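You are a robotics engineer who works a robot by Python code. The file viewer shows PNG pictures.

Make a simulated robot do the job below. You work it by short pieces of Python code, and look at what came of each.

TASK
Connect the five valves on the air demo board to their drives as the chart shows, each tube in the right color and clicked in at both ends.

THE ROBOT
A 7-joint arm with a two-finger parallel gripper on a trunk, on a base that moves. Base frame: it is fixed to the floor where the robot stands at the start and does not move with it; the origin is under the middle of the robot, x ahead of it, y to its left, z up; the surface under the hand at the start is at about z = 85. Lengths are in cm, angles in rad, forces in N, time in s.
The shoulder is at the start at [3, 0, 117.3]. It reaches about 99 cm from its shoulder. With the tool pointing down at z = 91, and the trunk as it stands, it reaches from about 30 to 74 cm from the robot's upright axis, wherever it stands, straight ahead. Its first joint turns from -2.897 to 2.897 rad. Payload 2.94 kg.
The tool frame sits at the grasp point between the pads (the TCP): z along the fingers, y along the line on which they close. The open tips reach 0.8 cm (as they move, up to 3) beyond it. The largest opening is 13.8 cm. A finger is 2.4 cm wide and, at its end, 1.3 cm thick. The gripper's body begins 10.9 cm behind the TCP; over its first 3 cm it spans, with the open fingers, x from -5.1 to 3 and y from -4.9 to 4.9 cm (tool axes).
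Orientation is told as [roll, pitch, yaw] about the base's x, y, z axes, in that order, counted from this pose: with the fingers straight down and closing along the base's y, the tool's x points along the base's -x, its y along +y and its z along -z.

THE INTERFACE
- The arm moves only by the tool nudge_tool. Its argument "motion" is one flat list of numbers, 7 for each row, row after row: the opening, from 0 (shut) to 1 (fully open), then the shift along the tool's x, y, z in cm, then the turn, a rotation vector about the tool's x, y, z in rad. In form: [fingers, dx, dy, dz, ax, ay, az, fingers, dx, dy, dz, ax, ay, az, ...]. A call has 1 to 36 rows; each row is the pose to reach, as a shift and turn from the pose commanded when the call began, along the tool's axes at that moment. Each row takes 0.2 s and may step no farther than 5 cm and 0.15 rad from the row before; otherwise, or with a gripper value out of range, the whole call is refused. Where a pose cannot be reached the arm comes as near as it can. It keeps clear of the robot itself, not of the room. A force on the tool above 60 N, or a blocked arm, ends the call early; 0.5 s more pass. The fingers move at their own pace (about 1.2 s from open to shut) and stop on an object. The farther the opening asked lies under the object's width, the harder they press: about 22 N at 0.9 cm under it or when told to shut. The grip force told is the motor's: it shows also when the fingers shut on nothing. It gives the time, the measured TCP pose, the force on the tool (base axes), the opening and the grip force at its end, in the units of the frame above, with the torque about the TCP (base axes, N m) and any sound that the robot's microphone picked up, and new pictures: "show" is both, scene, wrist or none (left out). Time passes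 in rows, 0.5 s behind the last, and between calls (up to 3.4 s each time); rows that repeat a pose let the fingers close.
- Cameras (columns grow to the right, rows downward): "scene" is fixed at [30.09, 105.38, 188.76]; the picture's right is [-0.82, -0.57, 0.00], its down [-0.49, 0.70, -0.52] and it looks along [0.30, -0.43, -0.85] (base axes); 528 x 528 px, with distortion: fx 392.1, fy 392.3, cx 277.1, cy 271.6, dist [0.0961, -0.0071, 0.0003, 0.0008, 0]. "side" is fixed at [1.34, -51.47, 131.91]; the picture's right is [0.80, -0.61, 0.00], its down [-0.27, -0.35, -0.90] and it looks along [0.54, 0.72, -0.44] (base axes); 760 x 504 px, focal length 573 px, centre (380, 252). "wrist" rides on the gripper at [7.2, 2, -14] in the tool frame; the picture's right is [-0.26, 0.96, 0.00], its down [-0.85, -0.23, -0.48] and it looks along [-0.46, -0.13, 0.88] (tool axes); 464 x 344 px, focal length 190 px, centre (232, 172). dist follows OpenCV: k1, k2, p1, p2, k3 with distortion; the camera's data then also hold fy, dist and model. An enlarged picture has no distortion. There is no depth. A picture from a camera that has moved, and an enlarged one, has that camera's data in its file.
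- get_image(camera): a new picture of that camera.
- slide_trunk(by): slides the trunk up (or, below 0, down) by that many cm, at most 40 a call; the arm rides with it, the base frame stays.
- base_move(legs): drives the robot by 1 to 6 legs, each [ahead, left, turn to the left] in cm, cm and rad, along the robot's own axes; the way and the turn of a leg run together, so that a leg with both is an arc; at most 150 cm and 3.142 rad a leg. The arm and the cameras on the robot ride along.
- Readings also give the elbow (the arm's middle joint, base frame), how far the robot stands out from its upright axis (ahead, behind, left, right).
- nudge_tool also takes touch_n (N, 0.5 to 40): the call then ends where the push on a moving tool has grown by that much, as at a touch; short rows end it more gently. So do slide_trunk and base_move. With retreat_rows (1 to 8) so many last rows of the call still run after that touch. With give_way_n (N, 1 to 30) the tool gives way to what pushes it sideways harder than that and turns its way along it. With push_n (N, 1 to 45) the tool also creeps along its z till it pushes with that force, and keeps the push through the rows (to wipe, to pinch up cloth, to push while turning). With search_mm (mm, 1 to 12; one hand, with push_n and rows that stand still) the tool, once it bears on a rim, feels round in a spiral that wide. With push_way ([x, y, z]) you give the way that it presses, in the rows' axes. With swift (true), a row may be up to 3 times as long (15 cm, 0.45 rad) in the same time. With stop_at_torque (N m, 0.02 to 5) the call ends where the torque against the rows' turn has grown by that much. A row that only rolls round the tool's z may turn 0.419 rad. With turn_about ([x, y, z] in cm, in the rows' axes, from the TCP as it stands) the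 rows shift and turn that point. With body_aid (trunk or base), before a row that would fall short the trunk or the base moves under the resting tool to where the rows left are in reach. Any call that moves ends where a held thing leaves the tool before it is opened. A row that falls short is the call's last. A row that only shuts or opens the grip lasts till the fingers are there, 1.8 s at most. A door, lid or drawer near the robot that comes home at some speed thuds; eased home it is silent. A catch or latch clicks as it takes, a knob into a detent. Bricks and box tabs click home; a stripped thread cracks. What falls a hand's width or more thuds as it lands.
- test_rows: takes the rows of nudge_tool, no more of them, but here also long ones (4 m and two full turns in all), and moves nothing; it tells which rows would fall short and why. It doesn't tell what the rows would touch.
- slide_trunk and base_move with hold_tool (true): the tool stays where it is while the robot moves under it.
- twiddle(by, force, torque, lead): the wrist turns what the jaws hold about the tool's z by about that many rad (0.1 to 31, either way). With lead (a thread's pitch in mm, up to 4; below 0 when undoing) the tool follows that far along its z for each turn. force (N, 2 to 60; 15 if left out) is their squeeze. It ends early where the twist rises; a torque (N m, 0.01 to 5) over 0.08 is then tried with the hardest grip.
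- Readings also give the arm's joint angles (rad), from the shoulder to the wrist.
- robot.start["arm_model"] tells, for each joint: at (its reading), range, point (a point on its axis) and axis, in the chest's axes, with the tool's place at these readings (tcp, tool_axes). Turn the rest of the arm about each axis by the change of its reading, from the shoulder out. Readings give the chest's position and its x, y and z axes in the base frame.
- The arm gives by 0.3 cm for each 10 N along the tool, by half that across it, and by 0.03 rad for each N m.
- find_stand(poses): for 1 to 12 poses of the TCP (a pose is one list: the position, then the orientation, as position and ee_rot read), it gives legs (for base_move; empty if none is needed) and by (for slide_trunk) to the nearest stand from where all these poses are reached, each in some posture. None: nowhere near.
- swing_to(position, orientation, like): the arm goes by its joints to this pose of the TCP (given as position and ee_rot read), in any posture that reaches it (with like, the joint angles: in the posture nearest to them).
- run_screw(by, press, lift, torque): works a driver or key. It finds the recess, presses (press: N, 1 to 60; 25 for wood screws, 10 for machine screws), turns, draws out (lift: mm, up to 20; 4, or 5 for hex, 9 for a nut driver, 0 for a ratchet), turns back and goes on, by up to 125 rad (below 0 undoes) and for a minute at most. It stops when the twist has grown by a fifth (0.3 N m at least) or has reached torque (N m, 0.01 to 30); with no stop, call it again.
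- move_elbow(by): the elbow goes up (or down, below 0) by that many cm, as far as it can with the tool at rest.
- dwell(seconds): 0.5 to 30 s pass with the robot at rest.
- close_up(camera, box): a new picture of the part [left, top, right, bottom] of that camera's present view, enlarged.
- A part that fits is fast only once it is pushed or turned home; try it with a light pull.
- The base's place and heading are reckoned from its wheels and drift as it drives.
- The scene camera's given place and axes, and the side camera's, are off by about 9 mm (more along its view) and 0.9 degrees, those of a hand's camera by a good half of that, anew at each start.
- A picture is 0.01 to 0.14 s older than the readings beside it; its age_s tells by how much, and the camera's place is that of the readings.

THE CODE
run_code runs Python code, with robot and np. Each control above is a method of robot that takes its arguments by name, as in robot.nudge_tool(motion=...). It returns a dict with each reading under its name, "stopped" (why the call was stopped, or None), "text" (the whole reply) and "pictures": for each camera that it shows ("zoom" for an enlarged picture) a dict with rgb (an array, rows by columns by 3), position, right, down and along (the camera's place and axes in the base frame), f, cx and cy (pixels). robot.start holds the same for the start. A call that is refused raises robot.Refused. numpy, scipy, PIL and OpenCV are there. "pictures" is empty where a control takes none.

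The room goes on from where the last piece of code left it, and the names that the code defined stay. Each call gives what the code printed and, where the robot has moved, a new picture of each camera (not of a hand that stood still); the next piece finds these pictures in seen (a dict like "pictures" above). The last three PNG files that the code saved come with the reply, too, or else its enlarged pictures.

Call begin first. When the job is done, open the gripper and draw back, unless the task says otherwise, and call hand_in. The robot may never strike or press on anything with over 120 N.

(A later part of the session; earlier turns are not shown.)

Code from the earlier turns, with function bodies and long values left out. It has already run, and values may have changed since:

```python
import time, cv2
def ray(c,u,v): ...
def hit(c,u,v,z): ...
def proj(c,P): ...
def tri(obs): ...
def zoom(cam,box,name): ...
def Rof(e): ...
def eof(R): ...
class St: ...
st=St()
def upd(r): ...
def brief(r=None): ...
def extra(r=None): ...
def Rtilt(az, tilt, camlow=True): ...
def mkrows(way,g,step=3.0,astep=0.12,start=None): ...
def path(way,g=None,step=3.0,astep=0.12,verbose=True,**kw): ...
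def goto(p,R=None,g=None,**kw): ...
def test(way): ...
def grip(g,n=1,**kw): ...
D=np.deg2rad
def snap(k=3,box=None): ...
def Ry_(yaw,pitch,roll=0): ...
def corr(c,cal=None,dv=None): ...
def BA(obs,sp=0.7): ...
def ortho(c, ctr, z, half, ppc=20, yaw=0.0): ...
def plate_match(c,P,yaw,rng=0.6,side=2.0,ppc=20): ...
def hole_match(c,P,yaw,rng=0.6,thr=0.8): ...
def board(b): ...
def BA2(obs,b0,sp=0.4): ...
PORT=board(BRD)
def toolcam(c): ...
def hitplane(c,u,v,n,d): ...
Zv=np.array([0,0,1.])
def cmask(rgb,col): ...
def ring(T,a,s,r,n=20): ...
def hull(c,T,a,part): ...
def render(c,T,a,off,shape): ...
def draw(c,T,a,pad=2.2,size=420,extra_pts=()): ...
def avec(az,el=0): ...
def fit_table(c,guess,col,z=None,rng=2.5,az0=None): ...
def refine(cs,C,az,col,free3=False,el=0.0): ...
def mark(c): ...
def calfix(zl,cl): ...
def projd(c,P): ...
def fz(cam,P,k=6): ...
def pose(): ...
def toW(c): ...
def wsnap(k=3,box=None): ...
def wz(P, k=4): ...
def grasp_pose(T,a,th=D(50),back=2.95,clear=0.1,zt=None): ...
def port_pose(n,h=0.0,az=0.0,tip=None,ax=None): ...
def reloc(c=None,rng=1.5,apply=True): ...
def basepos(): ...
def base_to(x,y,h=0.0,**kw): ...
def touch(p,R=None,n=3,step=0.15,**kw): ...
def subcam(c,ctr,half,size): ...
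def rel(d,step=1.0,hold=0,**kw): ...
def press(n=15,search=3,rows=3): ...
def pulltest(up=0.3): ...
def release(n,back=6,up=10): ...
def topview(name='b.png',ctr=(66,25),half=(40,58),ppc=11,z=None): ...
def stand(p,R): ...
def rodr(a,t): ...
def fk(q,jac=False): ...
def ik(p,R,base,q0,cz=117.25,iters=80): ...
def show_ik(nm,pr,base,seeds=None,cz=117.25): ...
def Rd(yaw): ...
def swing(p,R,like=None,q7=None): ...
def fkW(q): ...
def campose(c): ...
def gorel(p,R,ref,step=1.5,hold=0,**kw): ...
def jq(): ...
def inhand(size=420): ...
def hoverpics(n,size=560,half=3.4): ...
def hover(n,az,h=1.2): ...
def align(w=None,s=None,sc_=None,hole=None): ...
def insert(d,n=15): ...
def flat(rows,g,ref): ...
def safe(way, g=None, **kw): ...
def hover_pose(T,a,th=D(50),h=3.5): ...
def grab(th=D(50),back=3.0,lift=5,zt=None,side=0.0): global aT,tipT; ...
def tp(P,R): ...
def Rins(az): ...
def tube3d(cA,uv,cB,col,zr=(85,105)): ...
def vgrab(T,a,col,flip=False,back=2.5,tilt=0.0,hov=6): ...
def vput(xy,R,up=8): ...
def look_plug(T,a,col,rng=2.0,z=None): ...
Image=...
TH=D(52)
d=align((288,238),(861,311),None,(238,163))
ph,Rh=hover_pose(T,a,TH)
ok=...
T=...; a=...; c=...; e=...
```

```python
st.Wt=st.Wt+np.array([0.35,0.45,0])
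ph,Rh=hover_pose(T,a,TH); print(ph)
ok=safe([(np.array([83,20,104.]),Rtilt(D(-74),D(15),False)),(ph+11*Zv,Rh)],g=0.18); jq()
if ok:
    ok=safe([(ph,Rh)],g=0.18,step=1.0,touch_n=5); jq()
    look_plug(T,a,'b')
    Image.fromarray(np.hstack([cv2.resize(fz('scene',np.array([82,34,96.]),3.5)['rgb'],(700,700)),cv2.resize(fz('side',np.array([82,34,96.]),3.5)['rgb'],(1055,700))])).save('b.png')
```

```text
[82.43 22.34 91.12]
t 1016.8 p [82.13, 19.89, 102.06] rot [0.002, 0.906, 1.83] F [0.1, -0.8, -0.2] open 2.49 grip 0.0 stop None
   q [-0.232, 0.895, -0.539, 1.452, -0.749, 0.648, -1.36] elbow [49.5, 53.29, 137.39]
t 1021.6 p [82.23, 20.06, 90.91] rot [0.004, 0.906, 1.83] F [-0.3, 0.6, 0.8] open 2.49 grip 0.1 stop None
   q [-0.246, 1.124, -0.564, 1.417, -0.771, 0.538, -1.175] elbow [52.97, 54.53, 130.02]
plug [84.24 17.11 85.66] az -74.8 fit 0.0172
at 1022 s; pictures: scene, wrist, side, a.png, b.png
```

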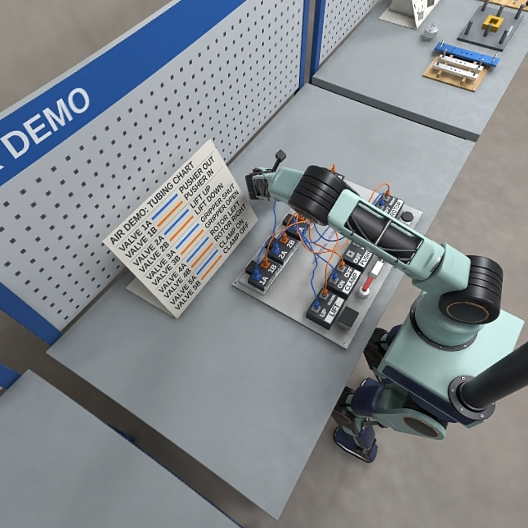

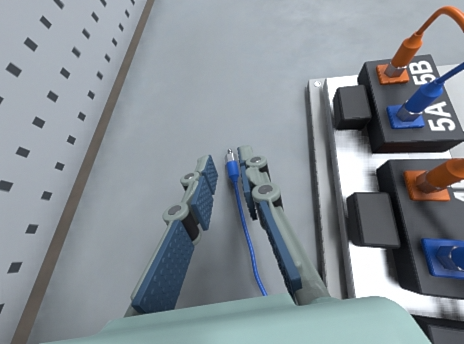

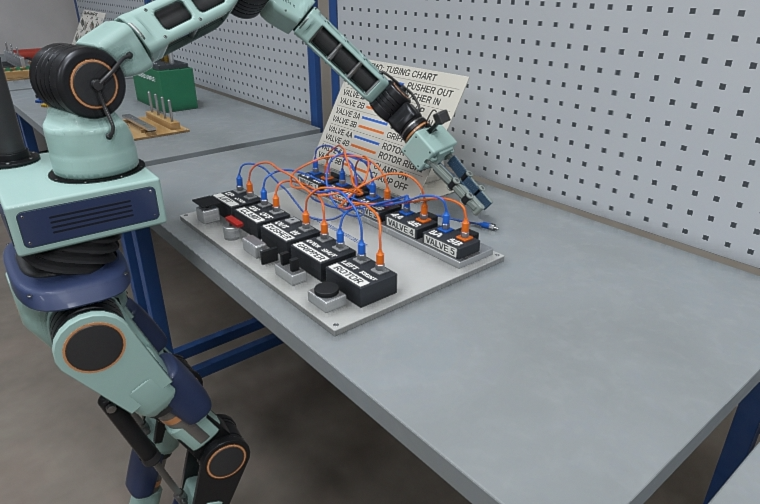

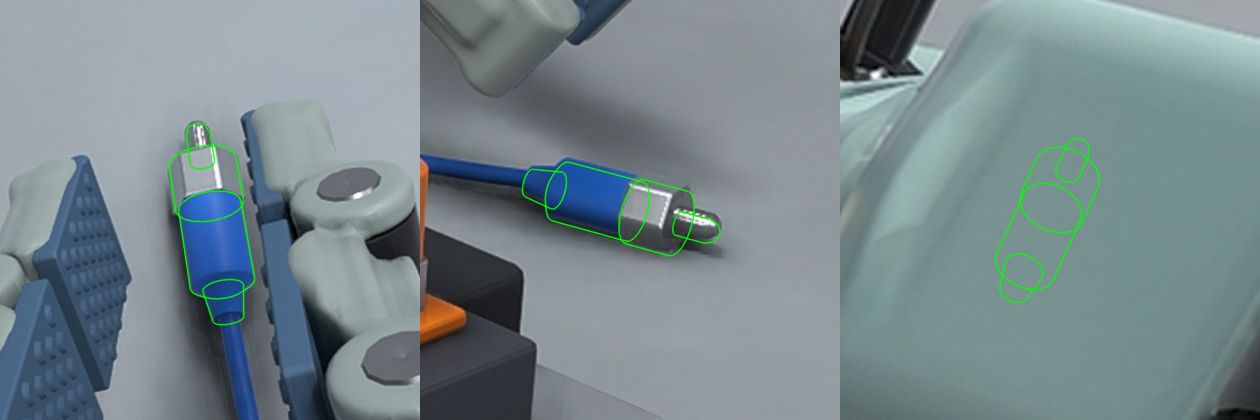

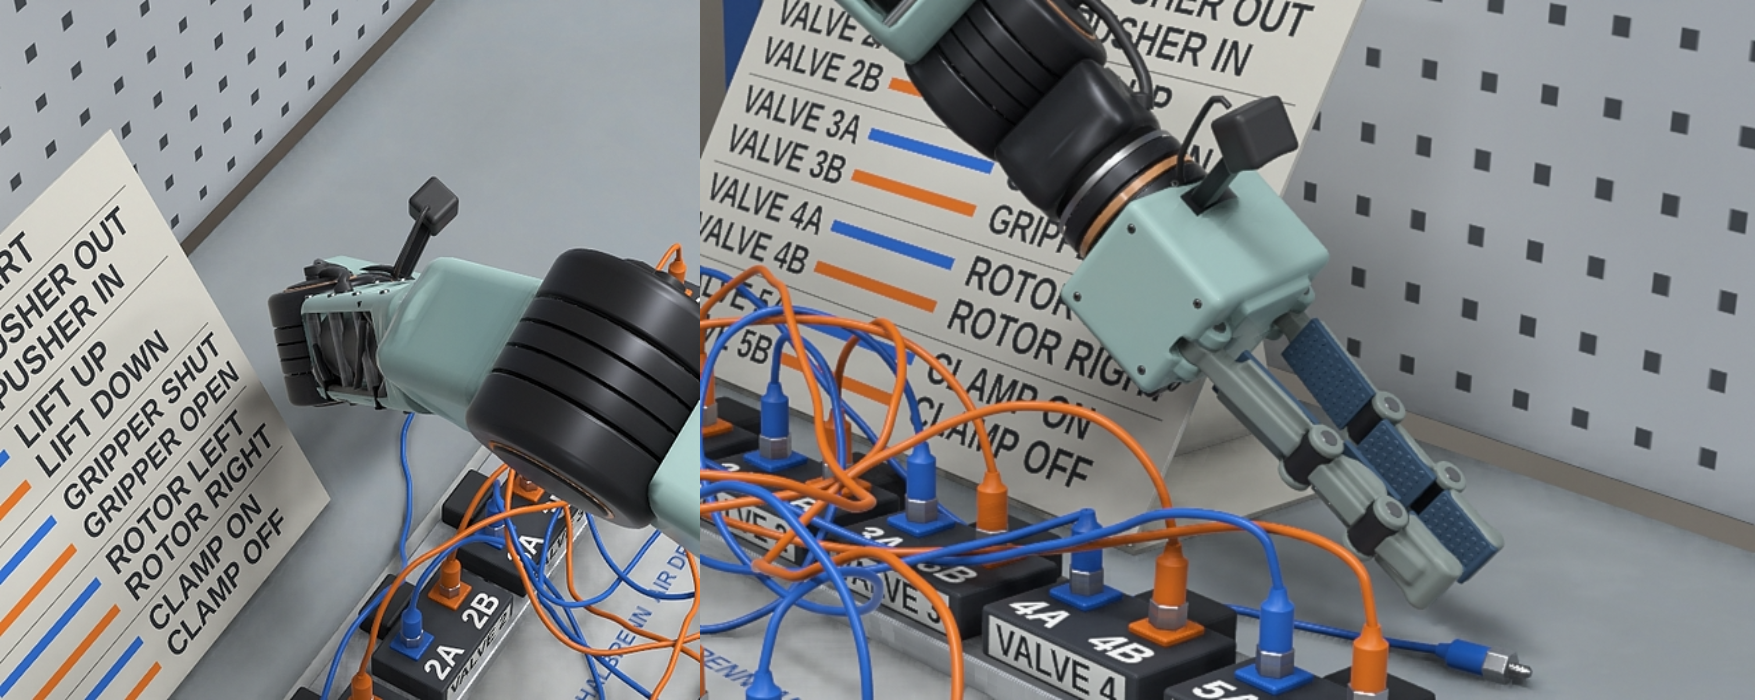

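```python
print(grab(TH))
```

```text
second look [84.14 17.01 85.66] fit 0.0155 to go [-0.07  0.13 -1.4 ]
touch corner z 85.26
opening 1.29 F [0.02, -0.05, 0.12]
t 1028.4 p [82.47, 18.78, 92.72] rot [0.001, 0.904, 1.807] F [0.2, 0.6, 0.2] open 1.29 grip 21.5 stop None
True
at 1028 s; pictures: scene, wrist, side, a.png
```

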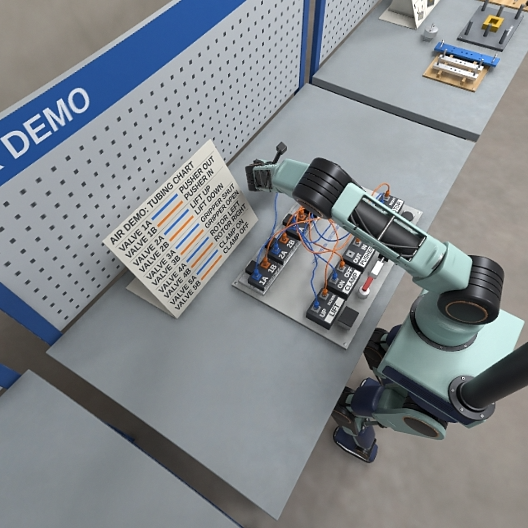

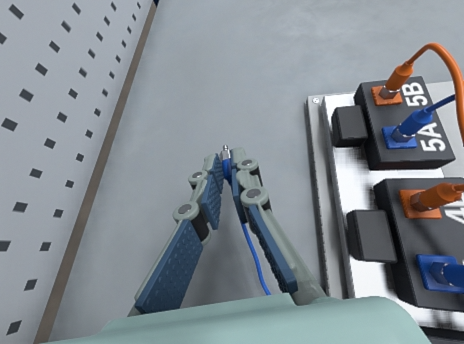

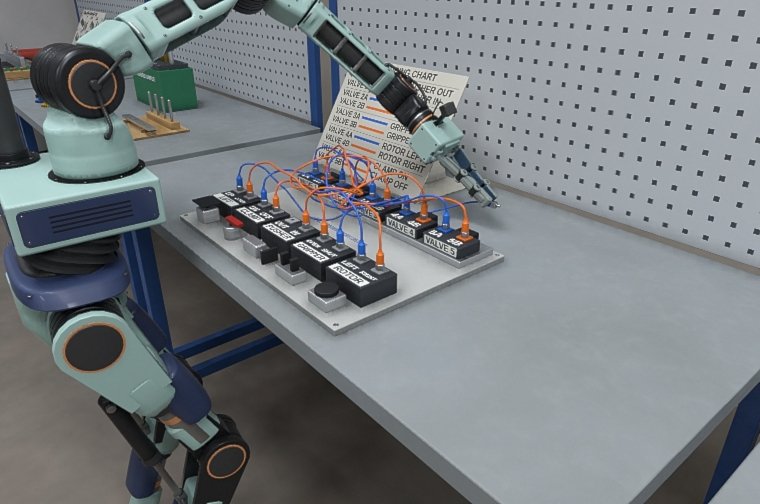

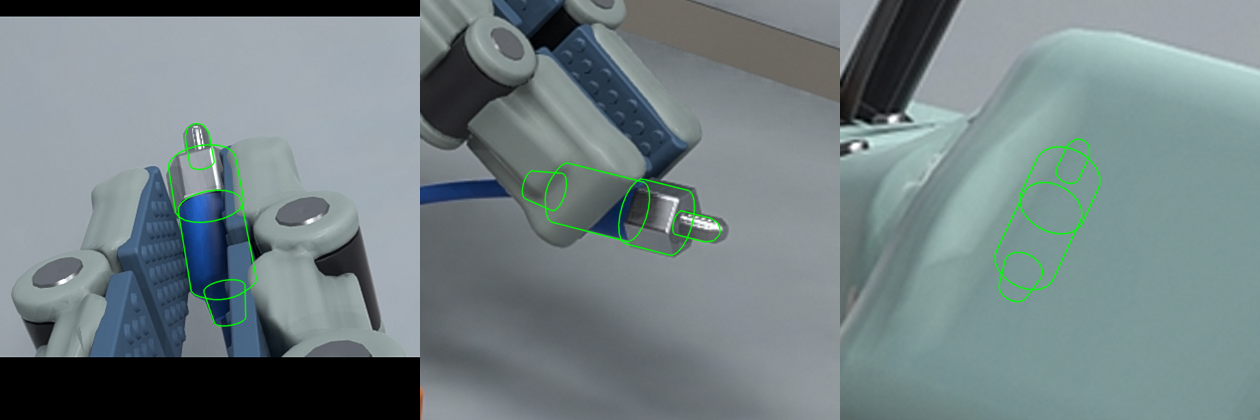

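```python
ok=safe([tp((82,20,100),Rh),tp((78,28,112),Rtilt(D(-75),D(25),False)),tp((67,38,116),Rd(65))],step=2.0); jq()
if ok:
    base_to(10,62,0,hold_tool=True); jq()
    ok=safe([tp((57,40,116),Rd(25))],step=2.0); jq()
if ok:
    base_to(7,77,0,hold_tool=True); brief(); jq()
    show_ik('OUT',port_pose('OUT',0,D(5)),basepos())
```

```text
t 1034.1 p [67.88, 36.73, 120.25] rot [-0.002, 0.01, 1.105] F [0.2, 0.3, 0.1] open 1.29 grip 21.8 stop None
   q [0.052, 0.325, -0.211, 1.419, 0.059, 1.403, -1.41] elbow [34.25, 47.04, 149.77]
base [ 9.99 61.85  0.  ] None
   > stops so far: 2
   q [0.286, 0.656, -0.223, 0.906, 0.124, 1.585, -1.593] elbow [36.7, 52.73, 143.32]
t 1039.3 p [58.24, 38.51, 120.58] rot [-0.003, -0.002, 0.412] F [-0.2, 0.6, -1.6] open 1.29 grip 22.6 stop None
   q [0.176, 0.342, -0.358, 1.401, 0.12, 1.415, -0.972] elbow [28.14, 56.78, 149.68]
base [ 6.99 76.77 -0.  ] None
   > stops so far: 2
t 1043.4 p [58.2, 38.13, 120.64] rot [-0.003, -0.002, 0.412] F [-0.4, 0.3, 0.1] open 1.29 grip 22.0 stop None
   q [0.497, 0.71, -0.351, 0.819, 0.229, 1.637, -1.19] elbow [32.83, 62.25, 142.15]
OUT (np.float64(6.994849696323337), np.float64(76.76644756674077), np.float64(-0.003234558380910392)) err 0.0 margin 0.63 [ 1.97  1.11  1.16  1.94 -0.79  0.46 -0.65] elbow [  0.12  45.34 132.2 ]
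at 1043 s; pictures: scene, wrist, side
```

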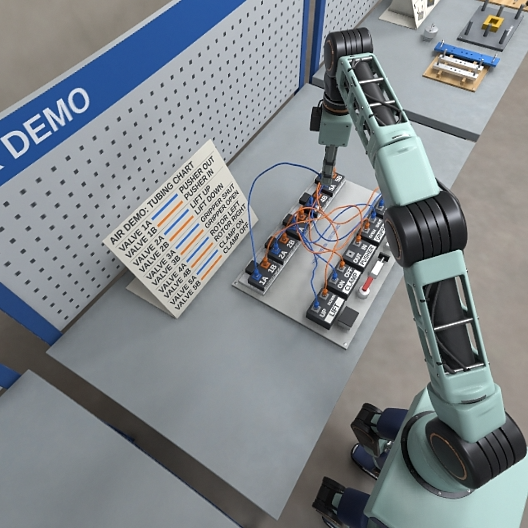

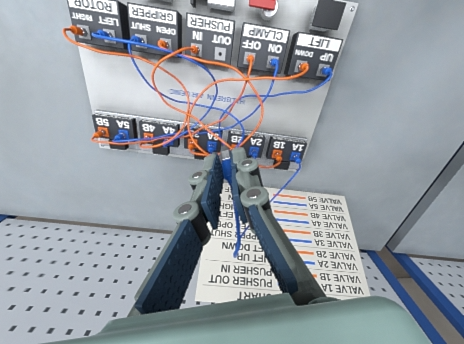

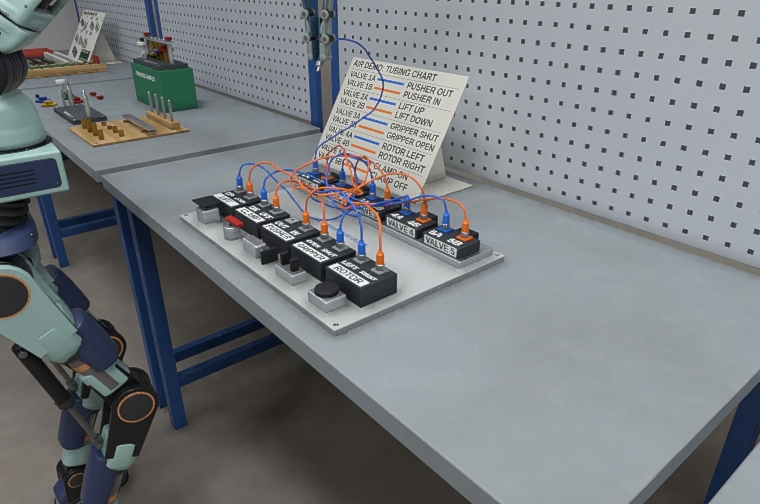

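```python
ok=safe([tp((48.3,37,113),Rtilt(D(8),D(20),True))],step=2.0); jq()
if ok:
    c=wz(PORT['OUT'],2.5); im=cv2.resize(c['rgb'],(928,688)); Image.fromarray(im).save('a.png')
    ims=[]
    for nm in ('side','scene'):
        c=fz(nm,PORT['OUT']+[2,0,5],5); im=c['rgb'].copy()
        for h in range(0,16,2):
            q=proj(c,PORT['OUT']+h*Zv); cv2.circle(im,(int(q[0]),int(q[1])),2,(0,255,0),-1)
        ims.append(cv2.resize(im,(int(im.shape[1]*700/im.shape[0]),700)))
    Image.fromarray(np.hstack(ims)).save('b.png')
```

```text
t 1045.0 p [47.77, 35.38, 117.53] rot [0.003, -0.35, 0.113] F [0.0, -0.1, -0.2] open 1.29 grip 22.6 stop None
   q [0.689, 0.367, -0.361, 1.503, 0.483, 1.194, -1.319] elbow [22.37, 64.5, 149.5]
at 1045 s; pictures: scene, wrist, side, a.png, b.png
```

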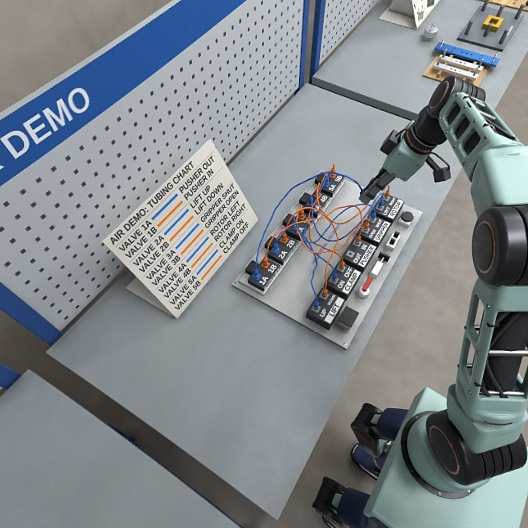

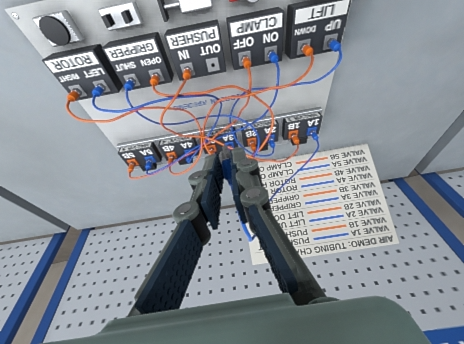

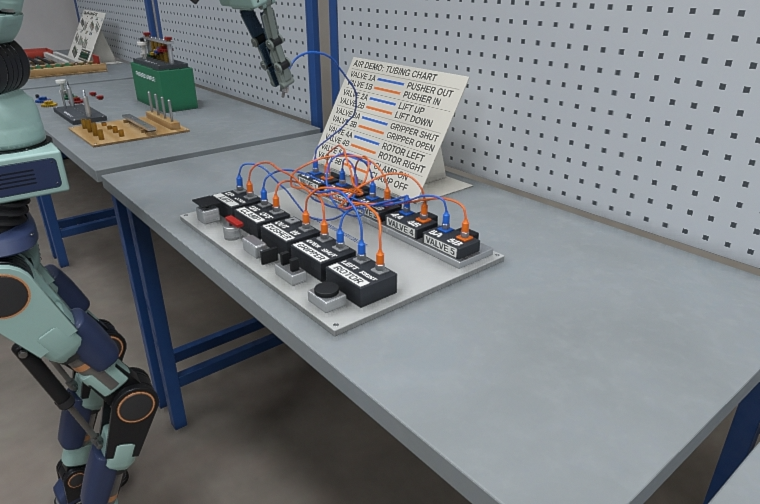

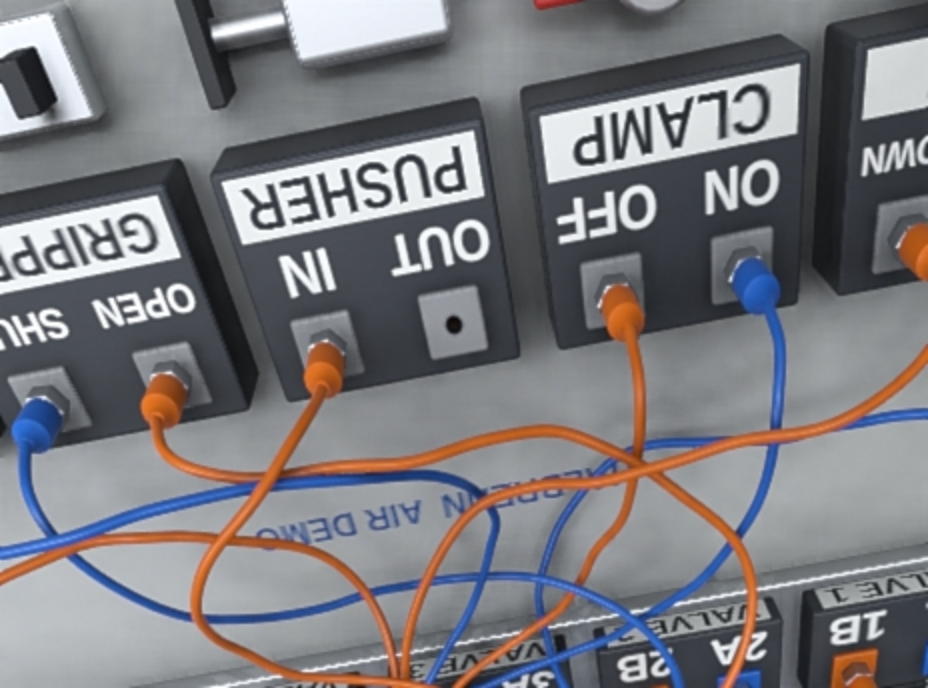

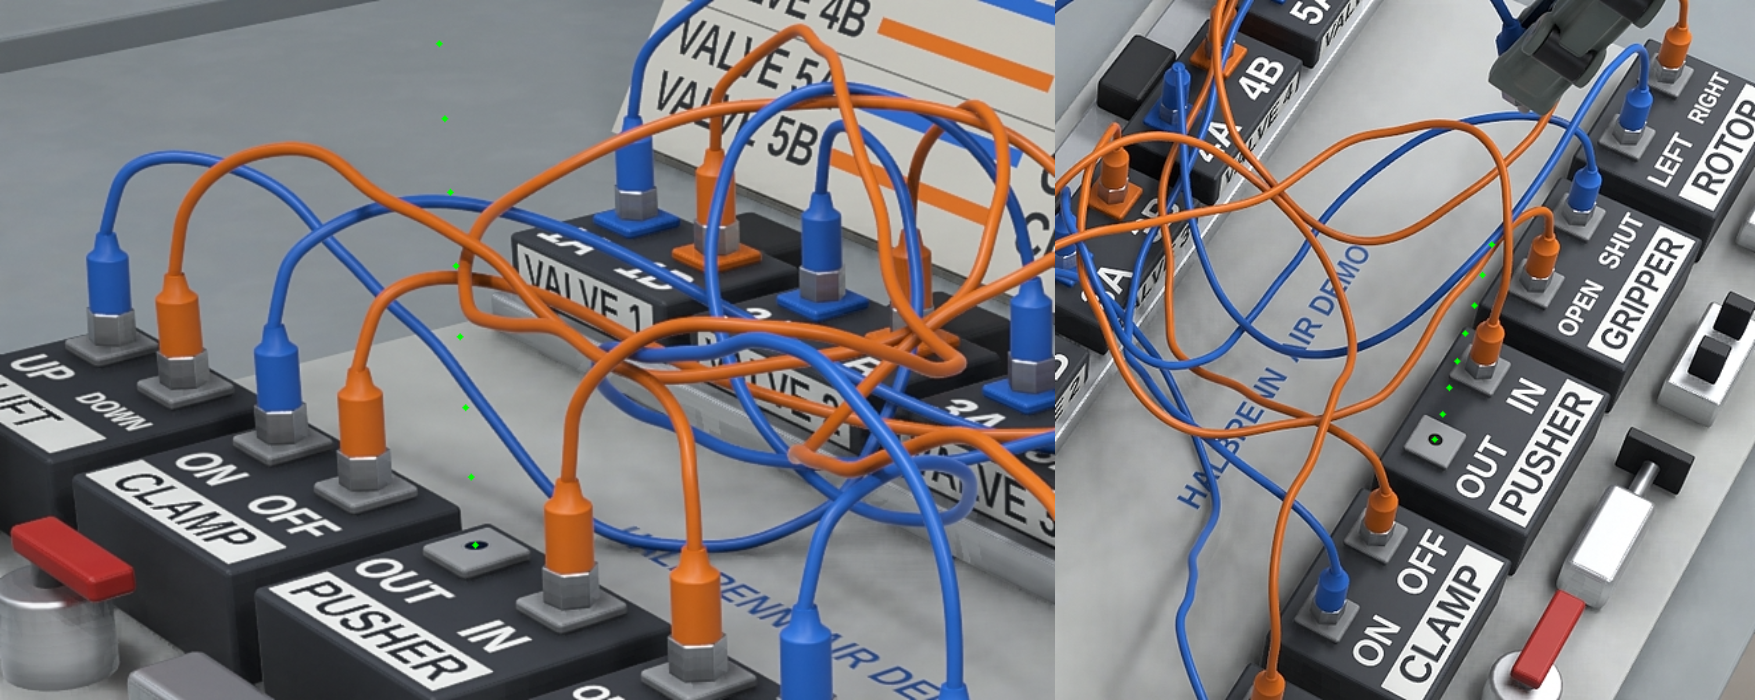

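```python
AZ=5
p1,R_=port_pose('OUT',15,D(AZ)); p2,_=port_pose('OUT',4,D(AZ))
ok=safe([(p1+[-4,0,0],R_),(p2+[-4,0,0],R_),port_pose('OUT',3,D(AZ))],step=1.5); jq()
if ok: hover('OUT',D(AZ))
```

```text
t 1050.2 p [46.57, 34.79, 97.67] rot [-0.003, -0.669, 0.073] F [-0.5, 0.6, -1.2] open 1.29 grip 22.0 stop None
   q [0.977, 0.586, -0.183, 1.925, 1.192, 0.787, -2.168] elbow [22.91, 56.49, 144.89]
t 1051.5 p [46.39, 35.32, 95.88] rot [0.008, -0.665, 0.056] F [0.5, 0.3, -0.9] open 1.29 grip 21.9 stop None
   q [0.99, 0.618, -0.168, 1.943, 1.234, 0.763, -2.215] elbow [22.99, 55.55, 144.37]
marks tip [array([282., 240.]), array([832., 317.]), array([1394.,  313.])] cone [array([338., 553.]), array([810.,  -5.]), array([1454.,  111.])] hole [255. 144.] tip off [-0.08  0.12  1.26]
at 1051 s; pictures: scene, wrist, side, a.png
```

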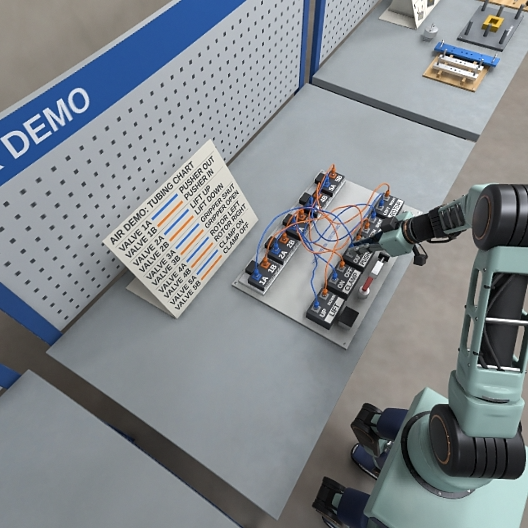

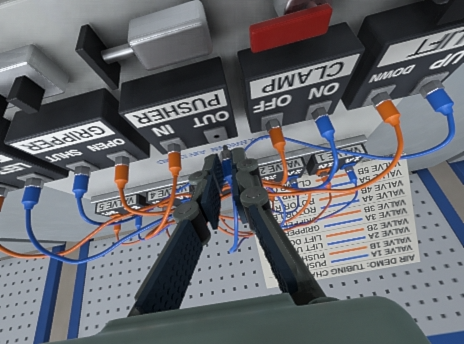

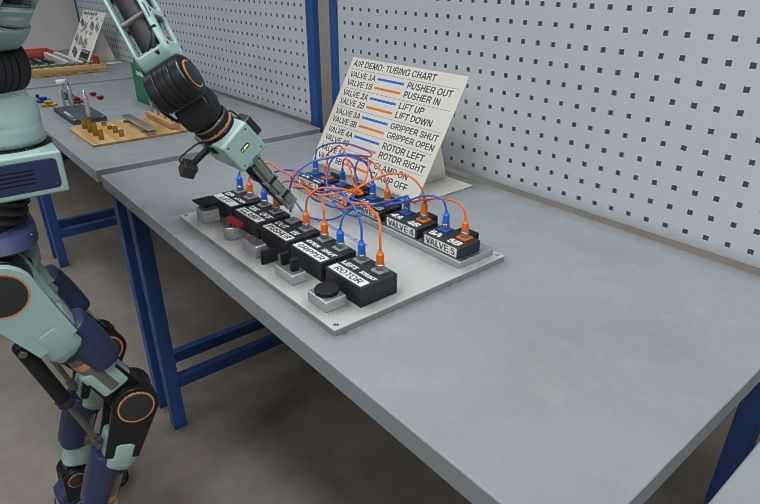

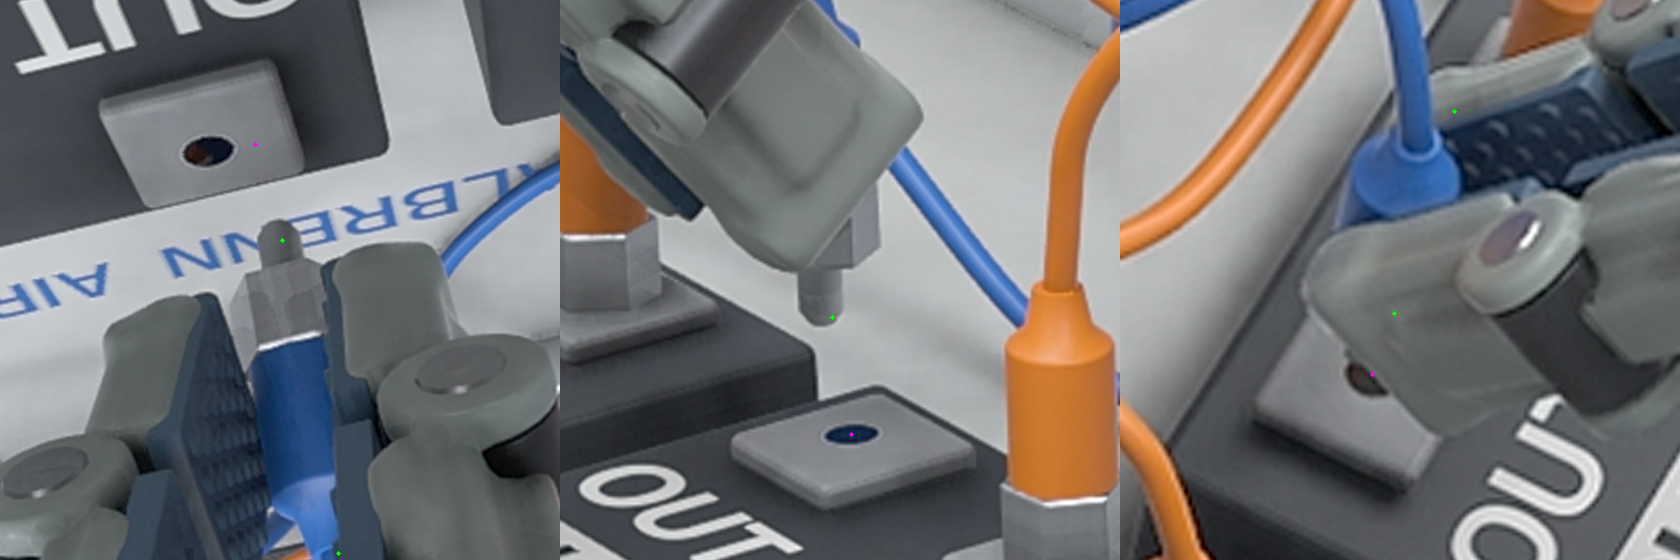

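```python
d=align((279,241),(821,304),None,(208,151)); print(d)
if insert(d): release('OUT',back=6,up=8)
```

```text
cam shift [0.07 0.59 0.01] tip centre - port [0.07 0.67 1.46] vs prior [ 0.08 -0.04 -0.05]
[-0.07 -0.67 -0.91]
t 1056.9 p [46.14, 34.64, 93.46] rot [0.015, -0.725, 0.066] F [-1.1, 3.0, 2.2] open 1.29 grip 22.1 stop stopped in row 3: it sank and bears again, or is held from two sides; the commanded pose is now the measured one
   > mean force: [-0.83, 0.54, 6.89]
   > joints allow a turn about the tool's z of: [5.411, -0.698]
   > the tool went since the first touch: [-0.11, -0.06, -0.77]
   > heard: snap
   > stops so far: 2
   > stopped in row 3: it sank and bears again, or is held from two sides; the commanded pose is now the measured one
moved [-0.11  0.01 -1.48]
pull: start [-1.18, 2.01, 2.1] Fz [-2.0, -3.1] rise 0.01
   > mean force: [-0.63, 0.52, -3.08]
   > joints allow a turn about the tool's z of: [5.411, -0.698]
   > stops so far: 2
t 1063.0 p [42.25, 34.25, 106.6] rot [0.012, -0.721, 0.062] F [0.3, 0.5, -0.6] open 2.34 grip 0.1 stop None
at 1063 s; pictures: scene, wrist, side
```

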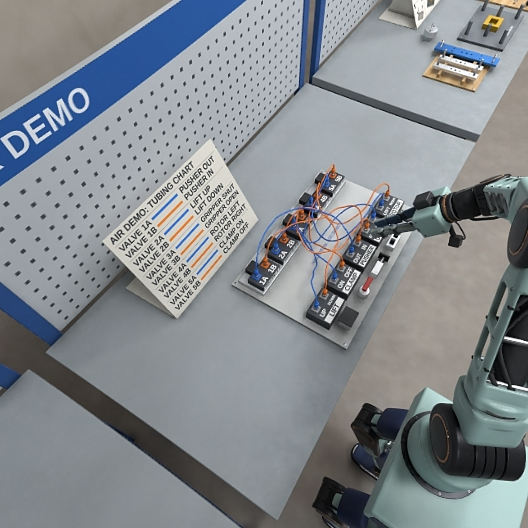

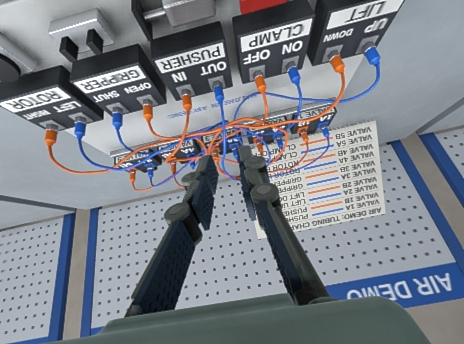

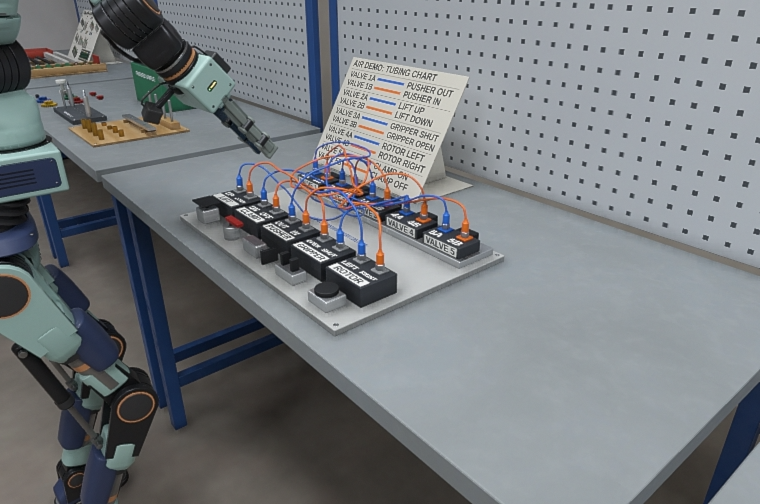

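```python
ok=safe([(np.array([46,36,118.]),Rtilt(D(5),D(25),True))],g=0.18); jq()
rows=[]
for grp in (['1A','1B','2A','2B','3A'],['3B','4A','4B','5A','5B'],['UP','DOWN','ON','OFF','OUT'],['IN','OPEN','SHUT','LEFT','RIGHT']):
    ims=[]
    for n in grp:
        mid=PORT[n]+1.9*Zv; c=subcam(fz('side',mid),mid,3.0,300); im=c['rgb'].copy()
        q=proj(c,PORT[n]); cv2.putText(im,n,(5,22),cv2.FONT_HERSHEY_SIMPLEX,0.8,(0,255,0),2); cv2.circle(im,(int(q[0]),int(q[1])),2,(255,0,255),-1)
        ims.append(im)
    rows.append(np.hstack(ims))
Image.fromarray(np.vstack(rows)).save('a.png')
c=fz('scene',np.array([58,35,94.]),3.0); Image.fromarray(cv2.resize(c['rgb'],(1100,1100),interpolation=cv2.INTER_CUBIC)).save('b.png')
s0=robot.start['pictures']['scene']['rgb']; s1=robot.get_image(camera='scene')['pictures']['scene']['rgb']
d0=robot.start['pictures']['side']['rgb']; d1=robot.get_image(camera='side')['pictures']['side']['rgb']
Image.fromarray(np.vstack([cv2.resize(np.hstack([s0,s1]),(1520,760)),np.hstack([d0,d1])])).save('c.png')
```

```text
t 1064.5 p [46.03, 34.27, 117.96] rot [0.0, -0.433, 0.062] F [-0.2, -0.2, -0.4] open 2.43 grip 0.1 stop None
   q [0.761, 0.319, -0.346, 1.581, 0.559, 1.14, -1.377] elbow [20.54, 64.92, 150.44]
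at 1064 s; pictures: scene, wrist, side, a.png, b.png, c.png
```

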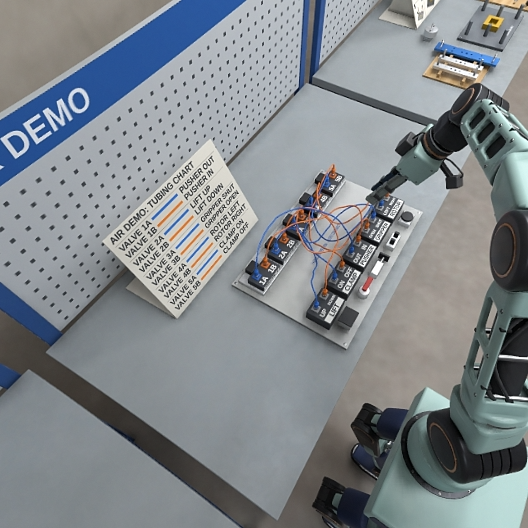

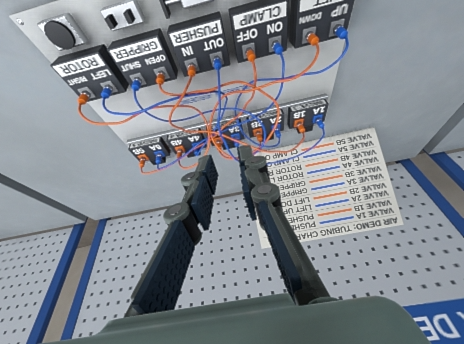

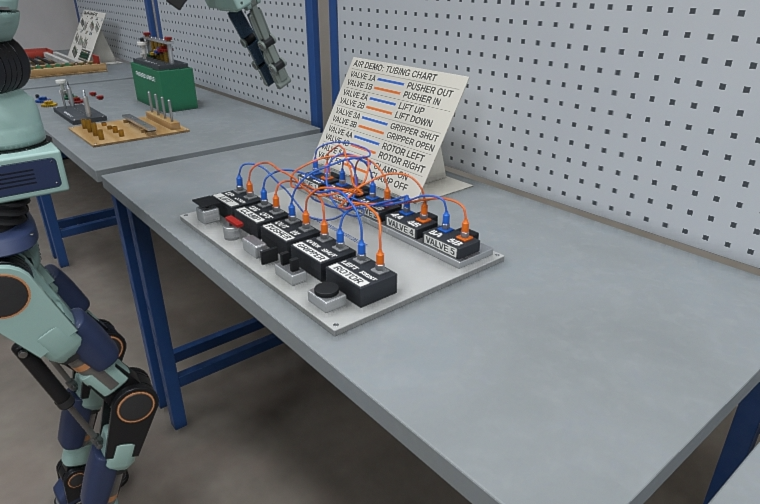

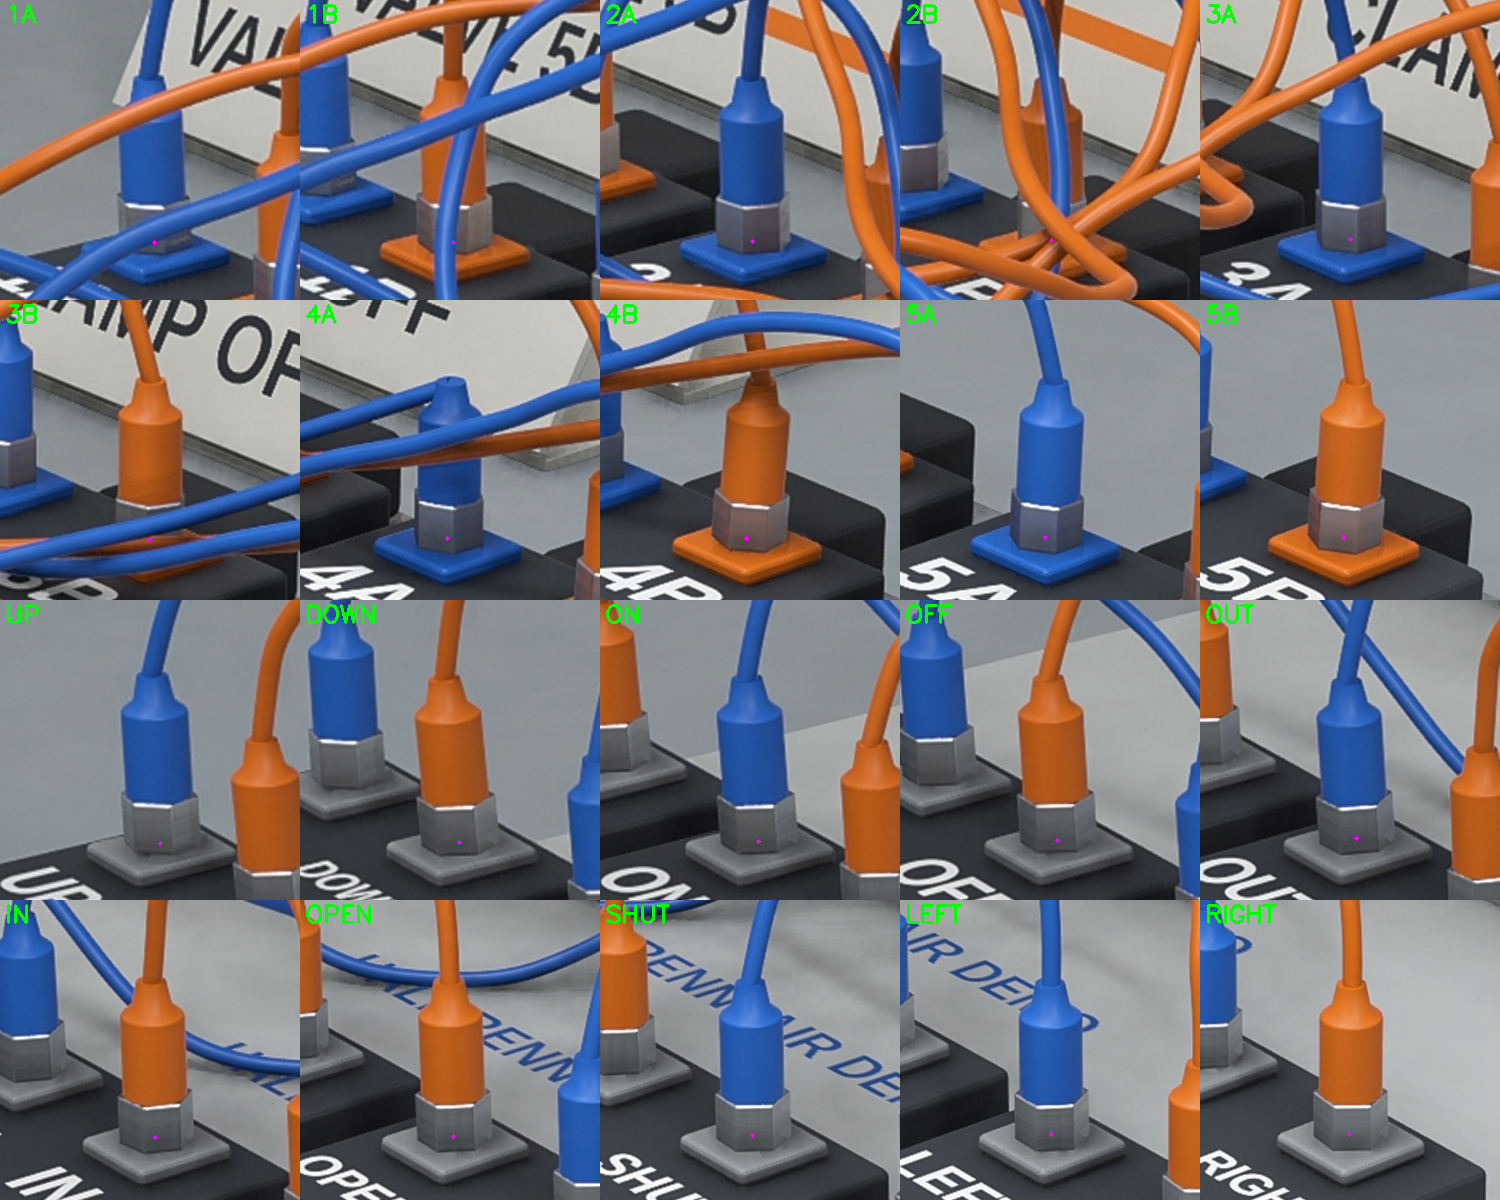

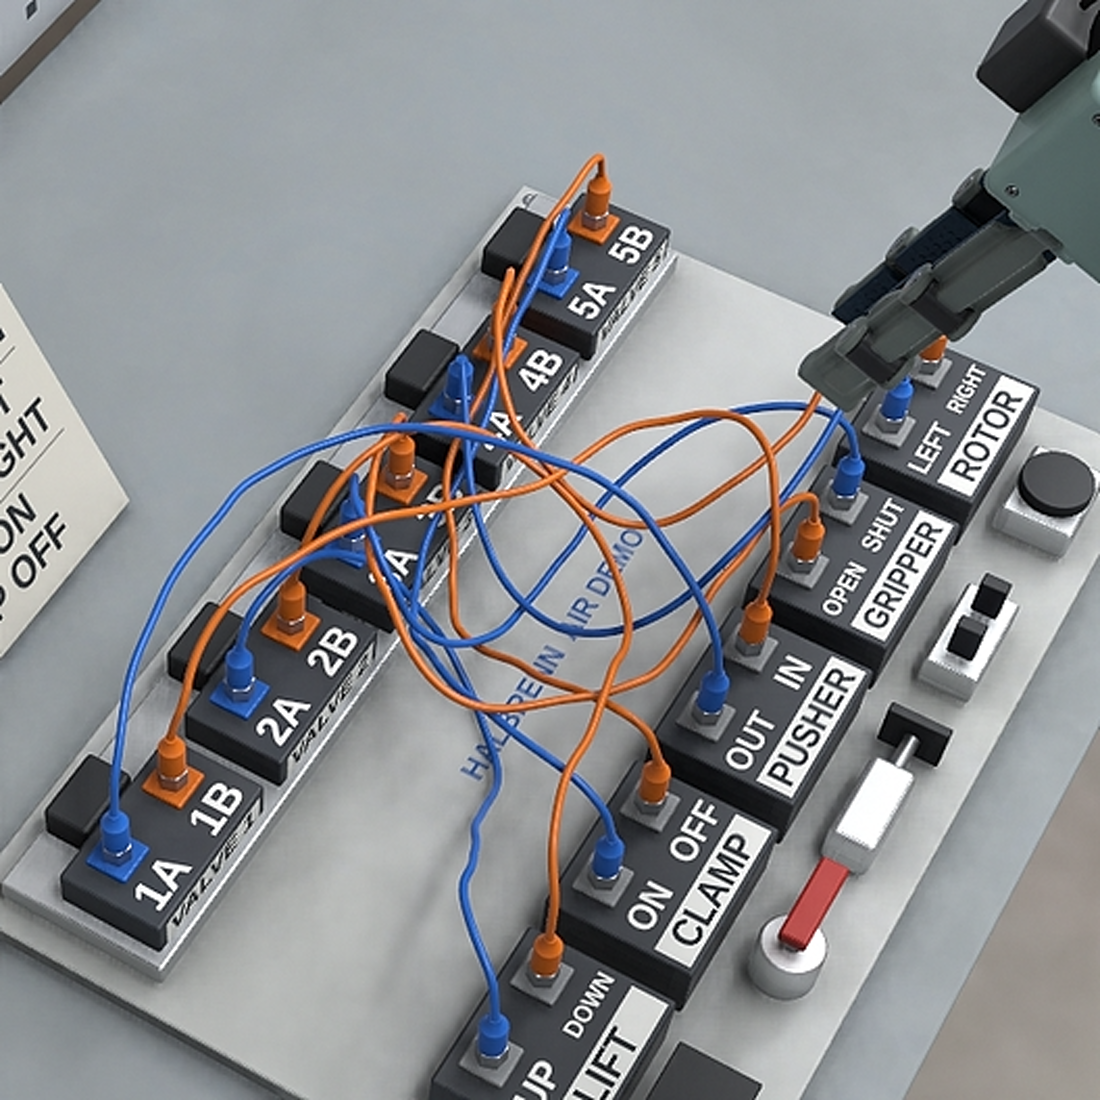

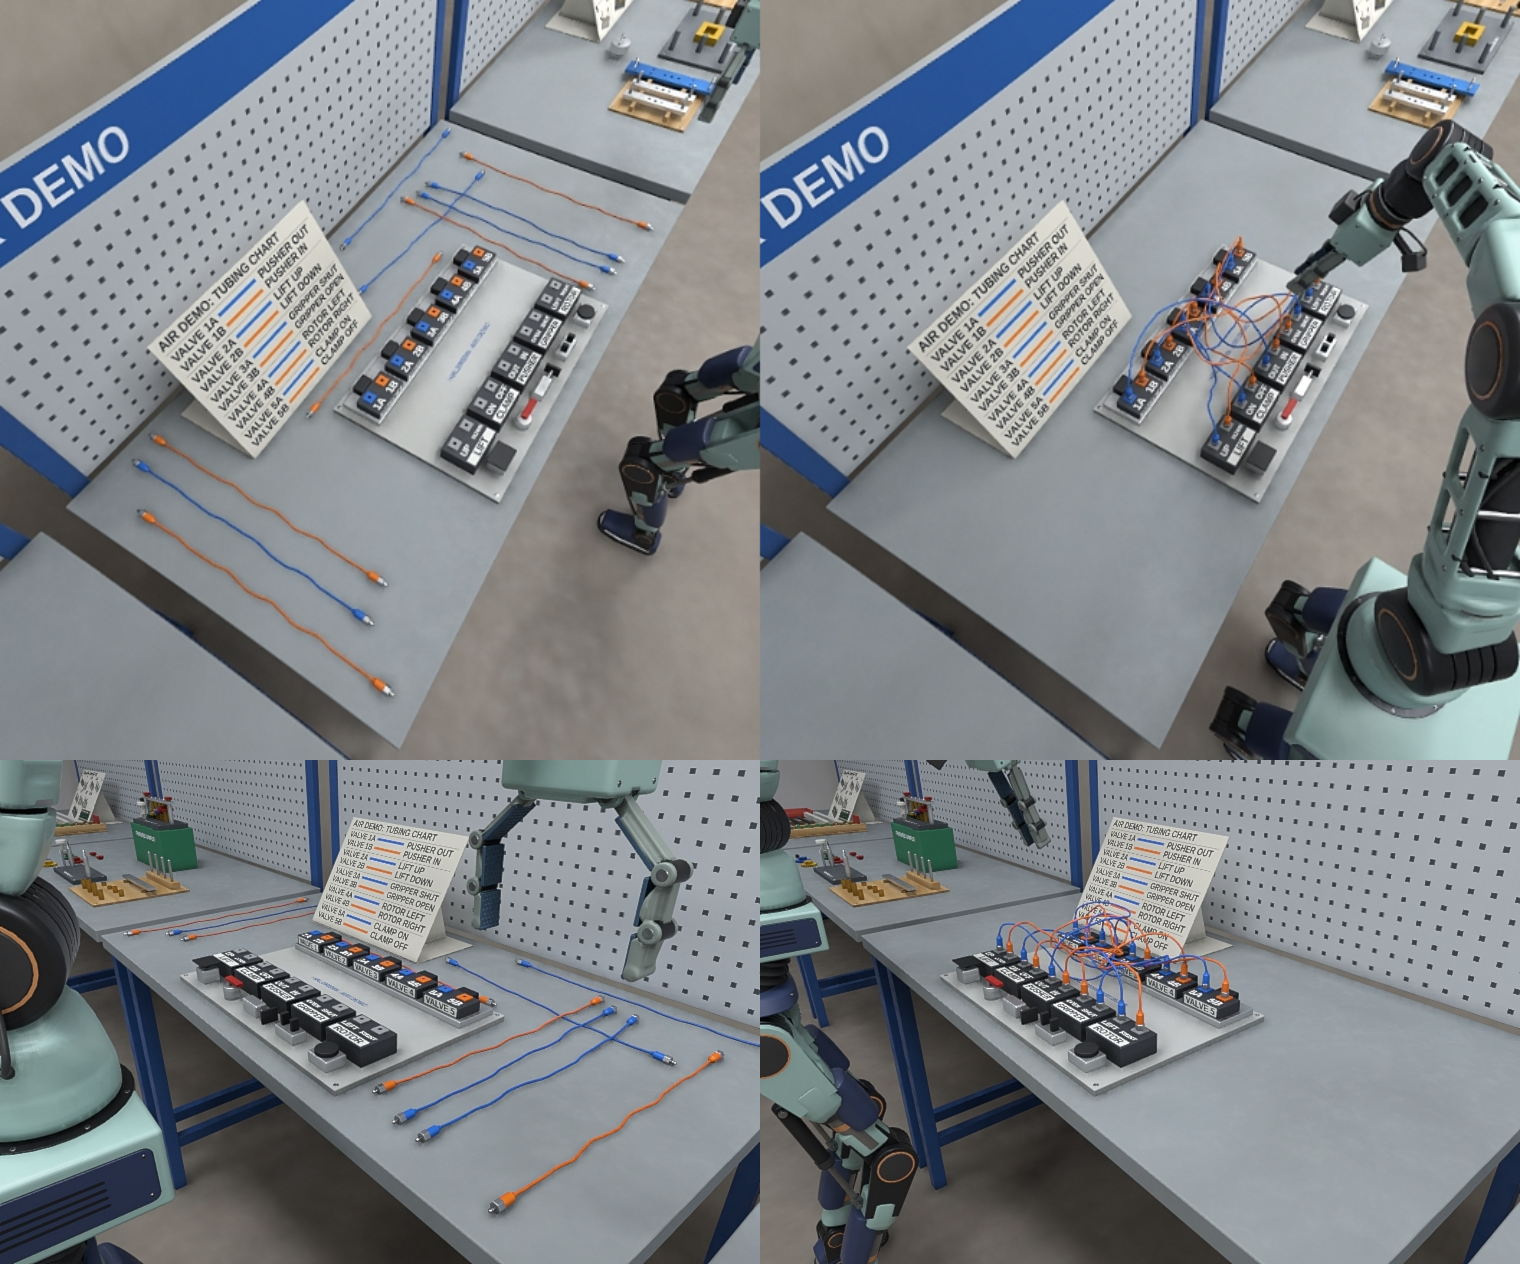

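```python
mid=PORT['4A']+4*Zv
ims=[cv2.resize(subcam(c,mid,7,700)['rgb'],(700,700)) for c in (fz('side',mid),fz('scene',mid),wz(mid,5))]
Image.fromarray(np.hstack(ims)).save('a.png'); print(PORT['4A'])
```

```text
[68.24 27.11 90.3 ]
at 1064 s; pictures: none, as the robot has not moved
```

View a.png

```text
The path a.png is not an absolute path, it should start with `/`. Maybe you meant /a.png?
```

```python
import os
Image.fromarray(np.hstack(ims)).save('kink.png'); print(os.path.abspath('kink.png'))
```

```text
/workdir/runs/start0/kink.png
at 1064 s; pictures: none, as the robot has not moved
```

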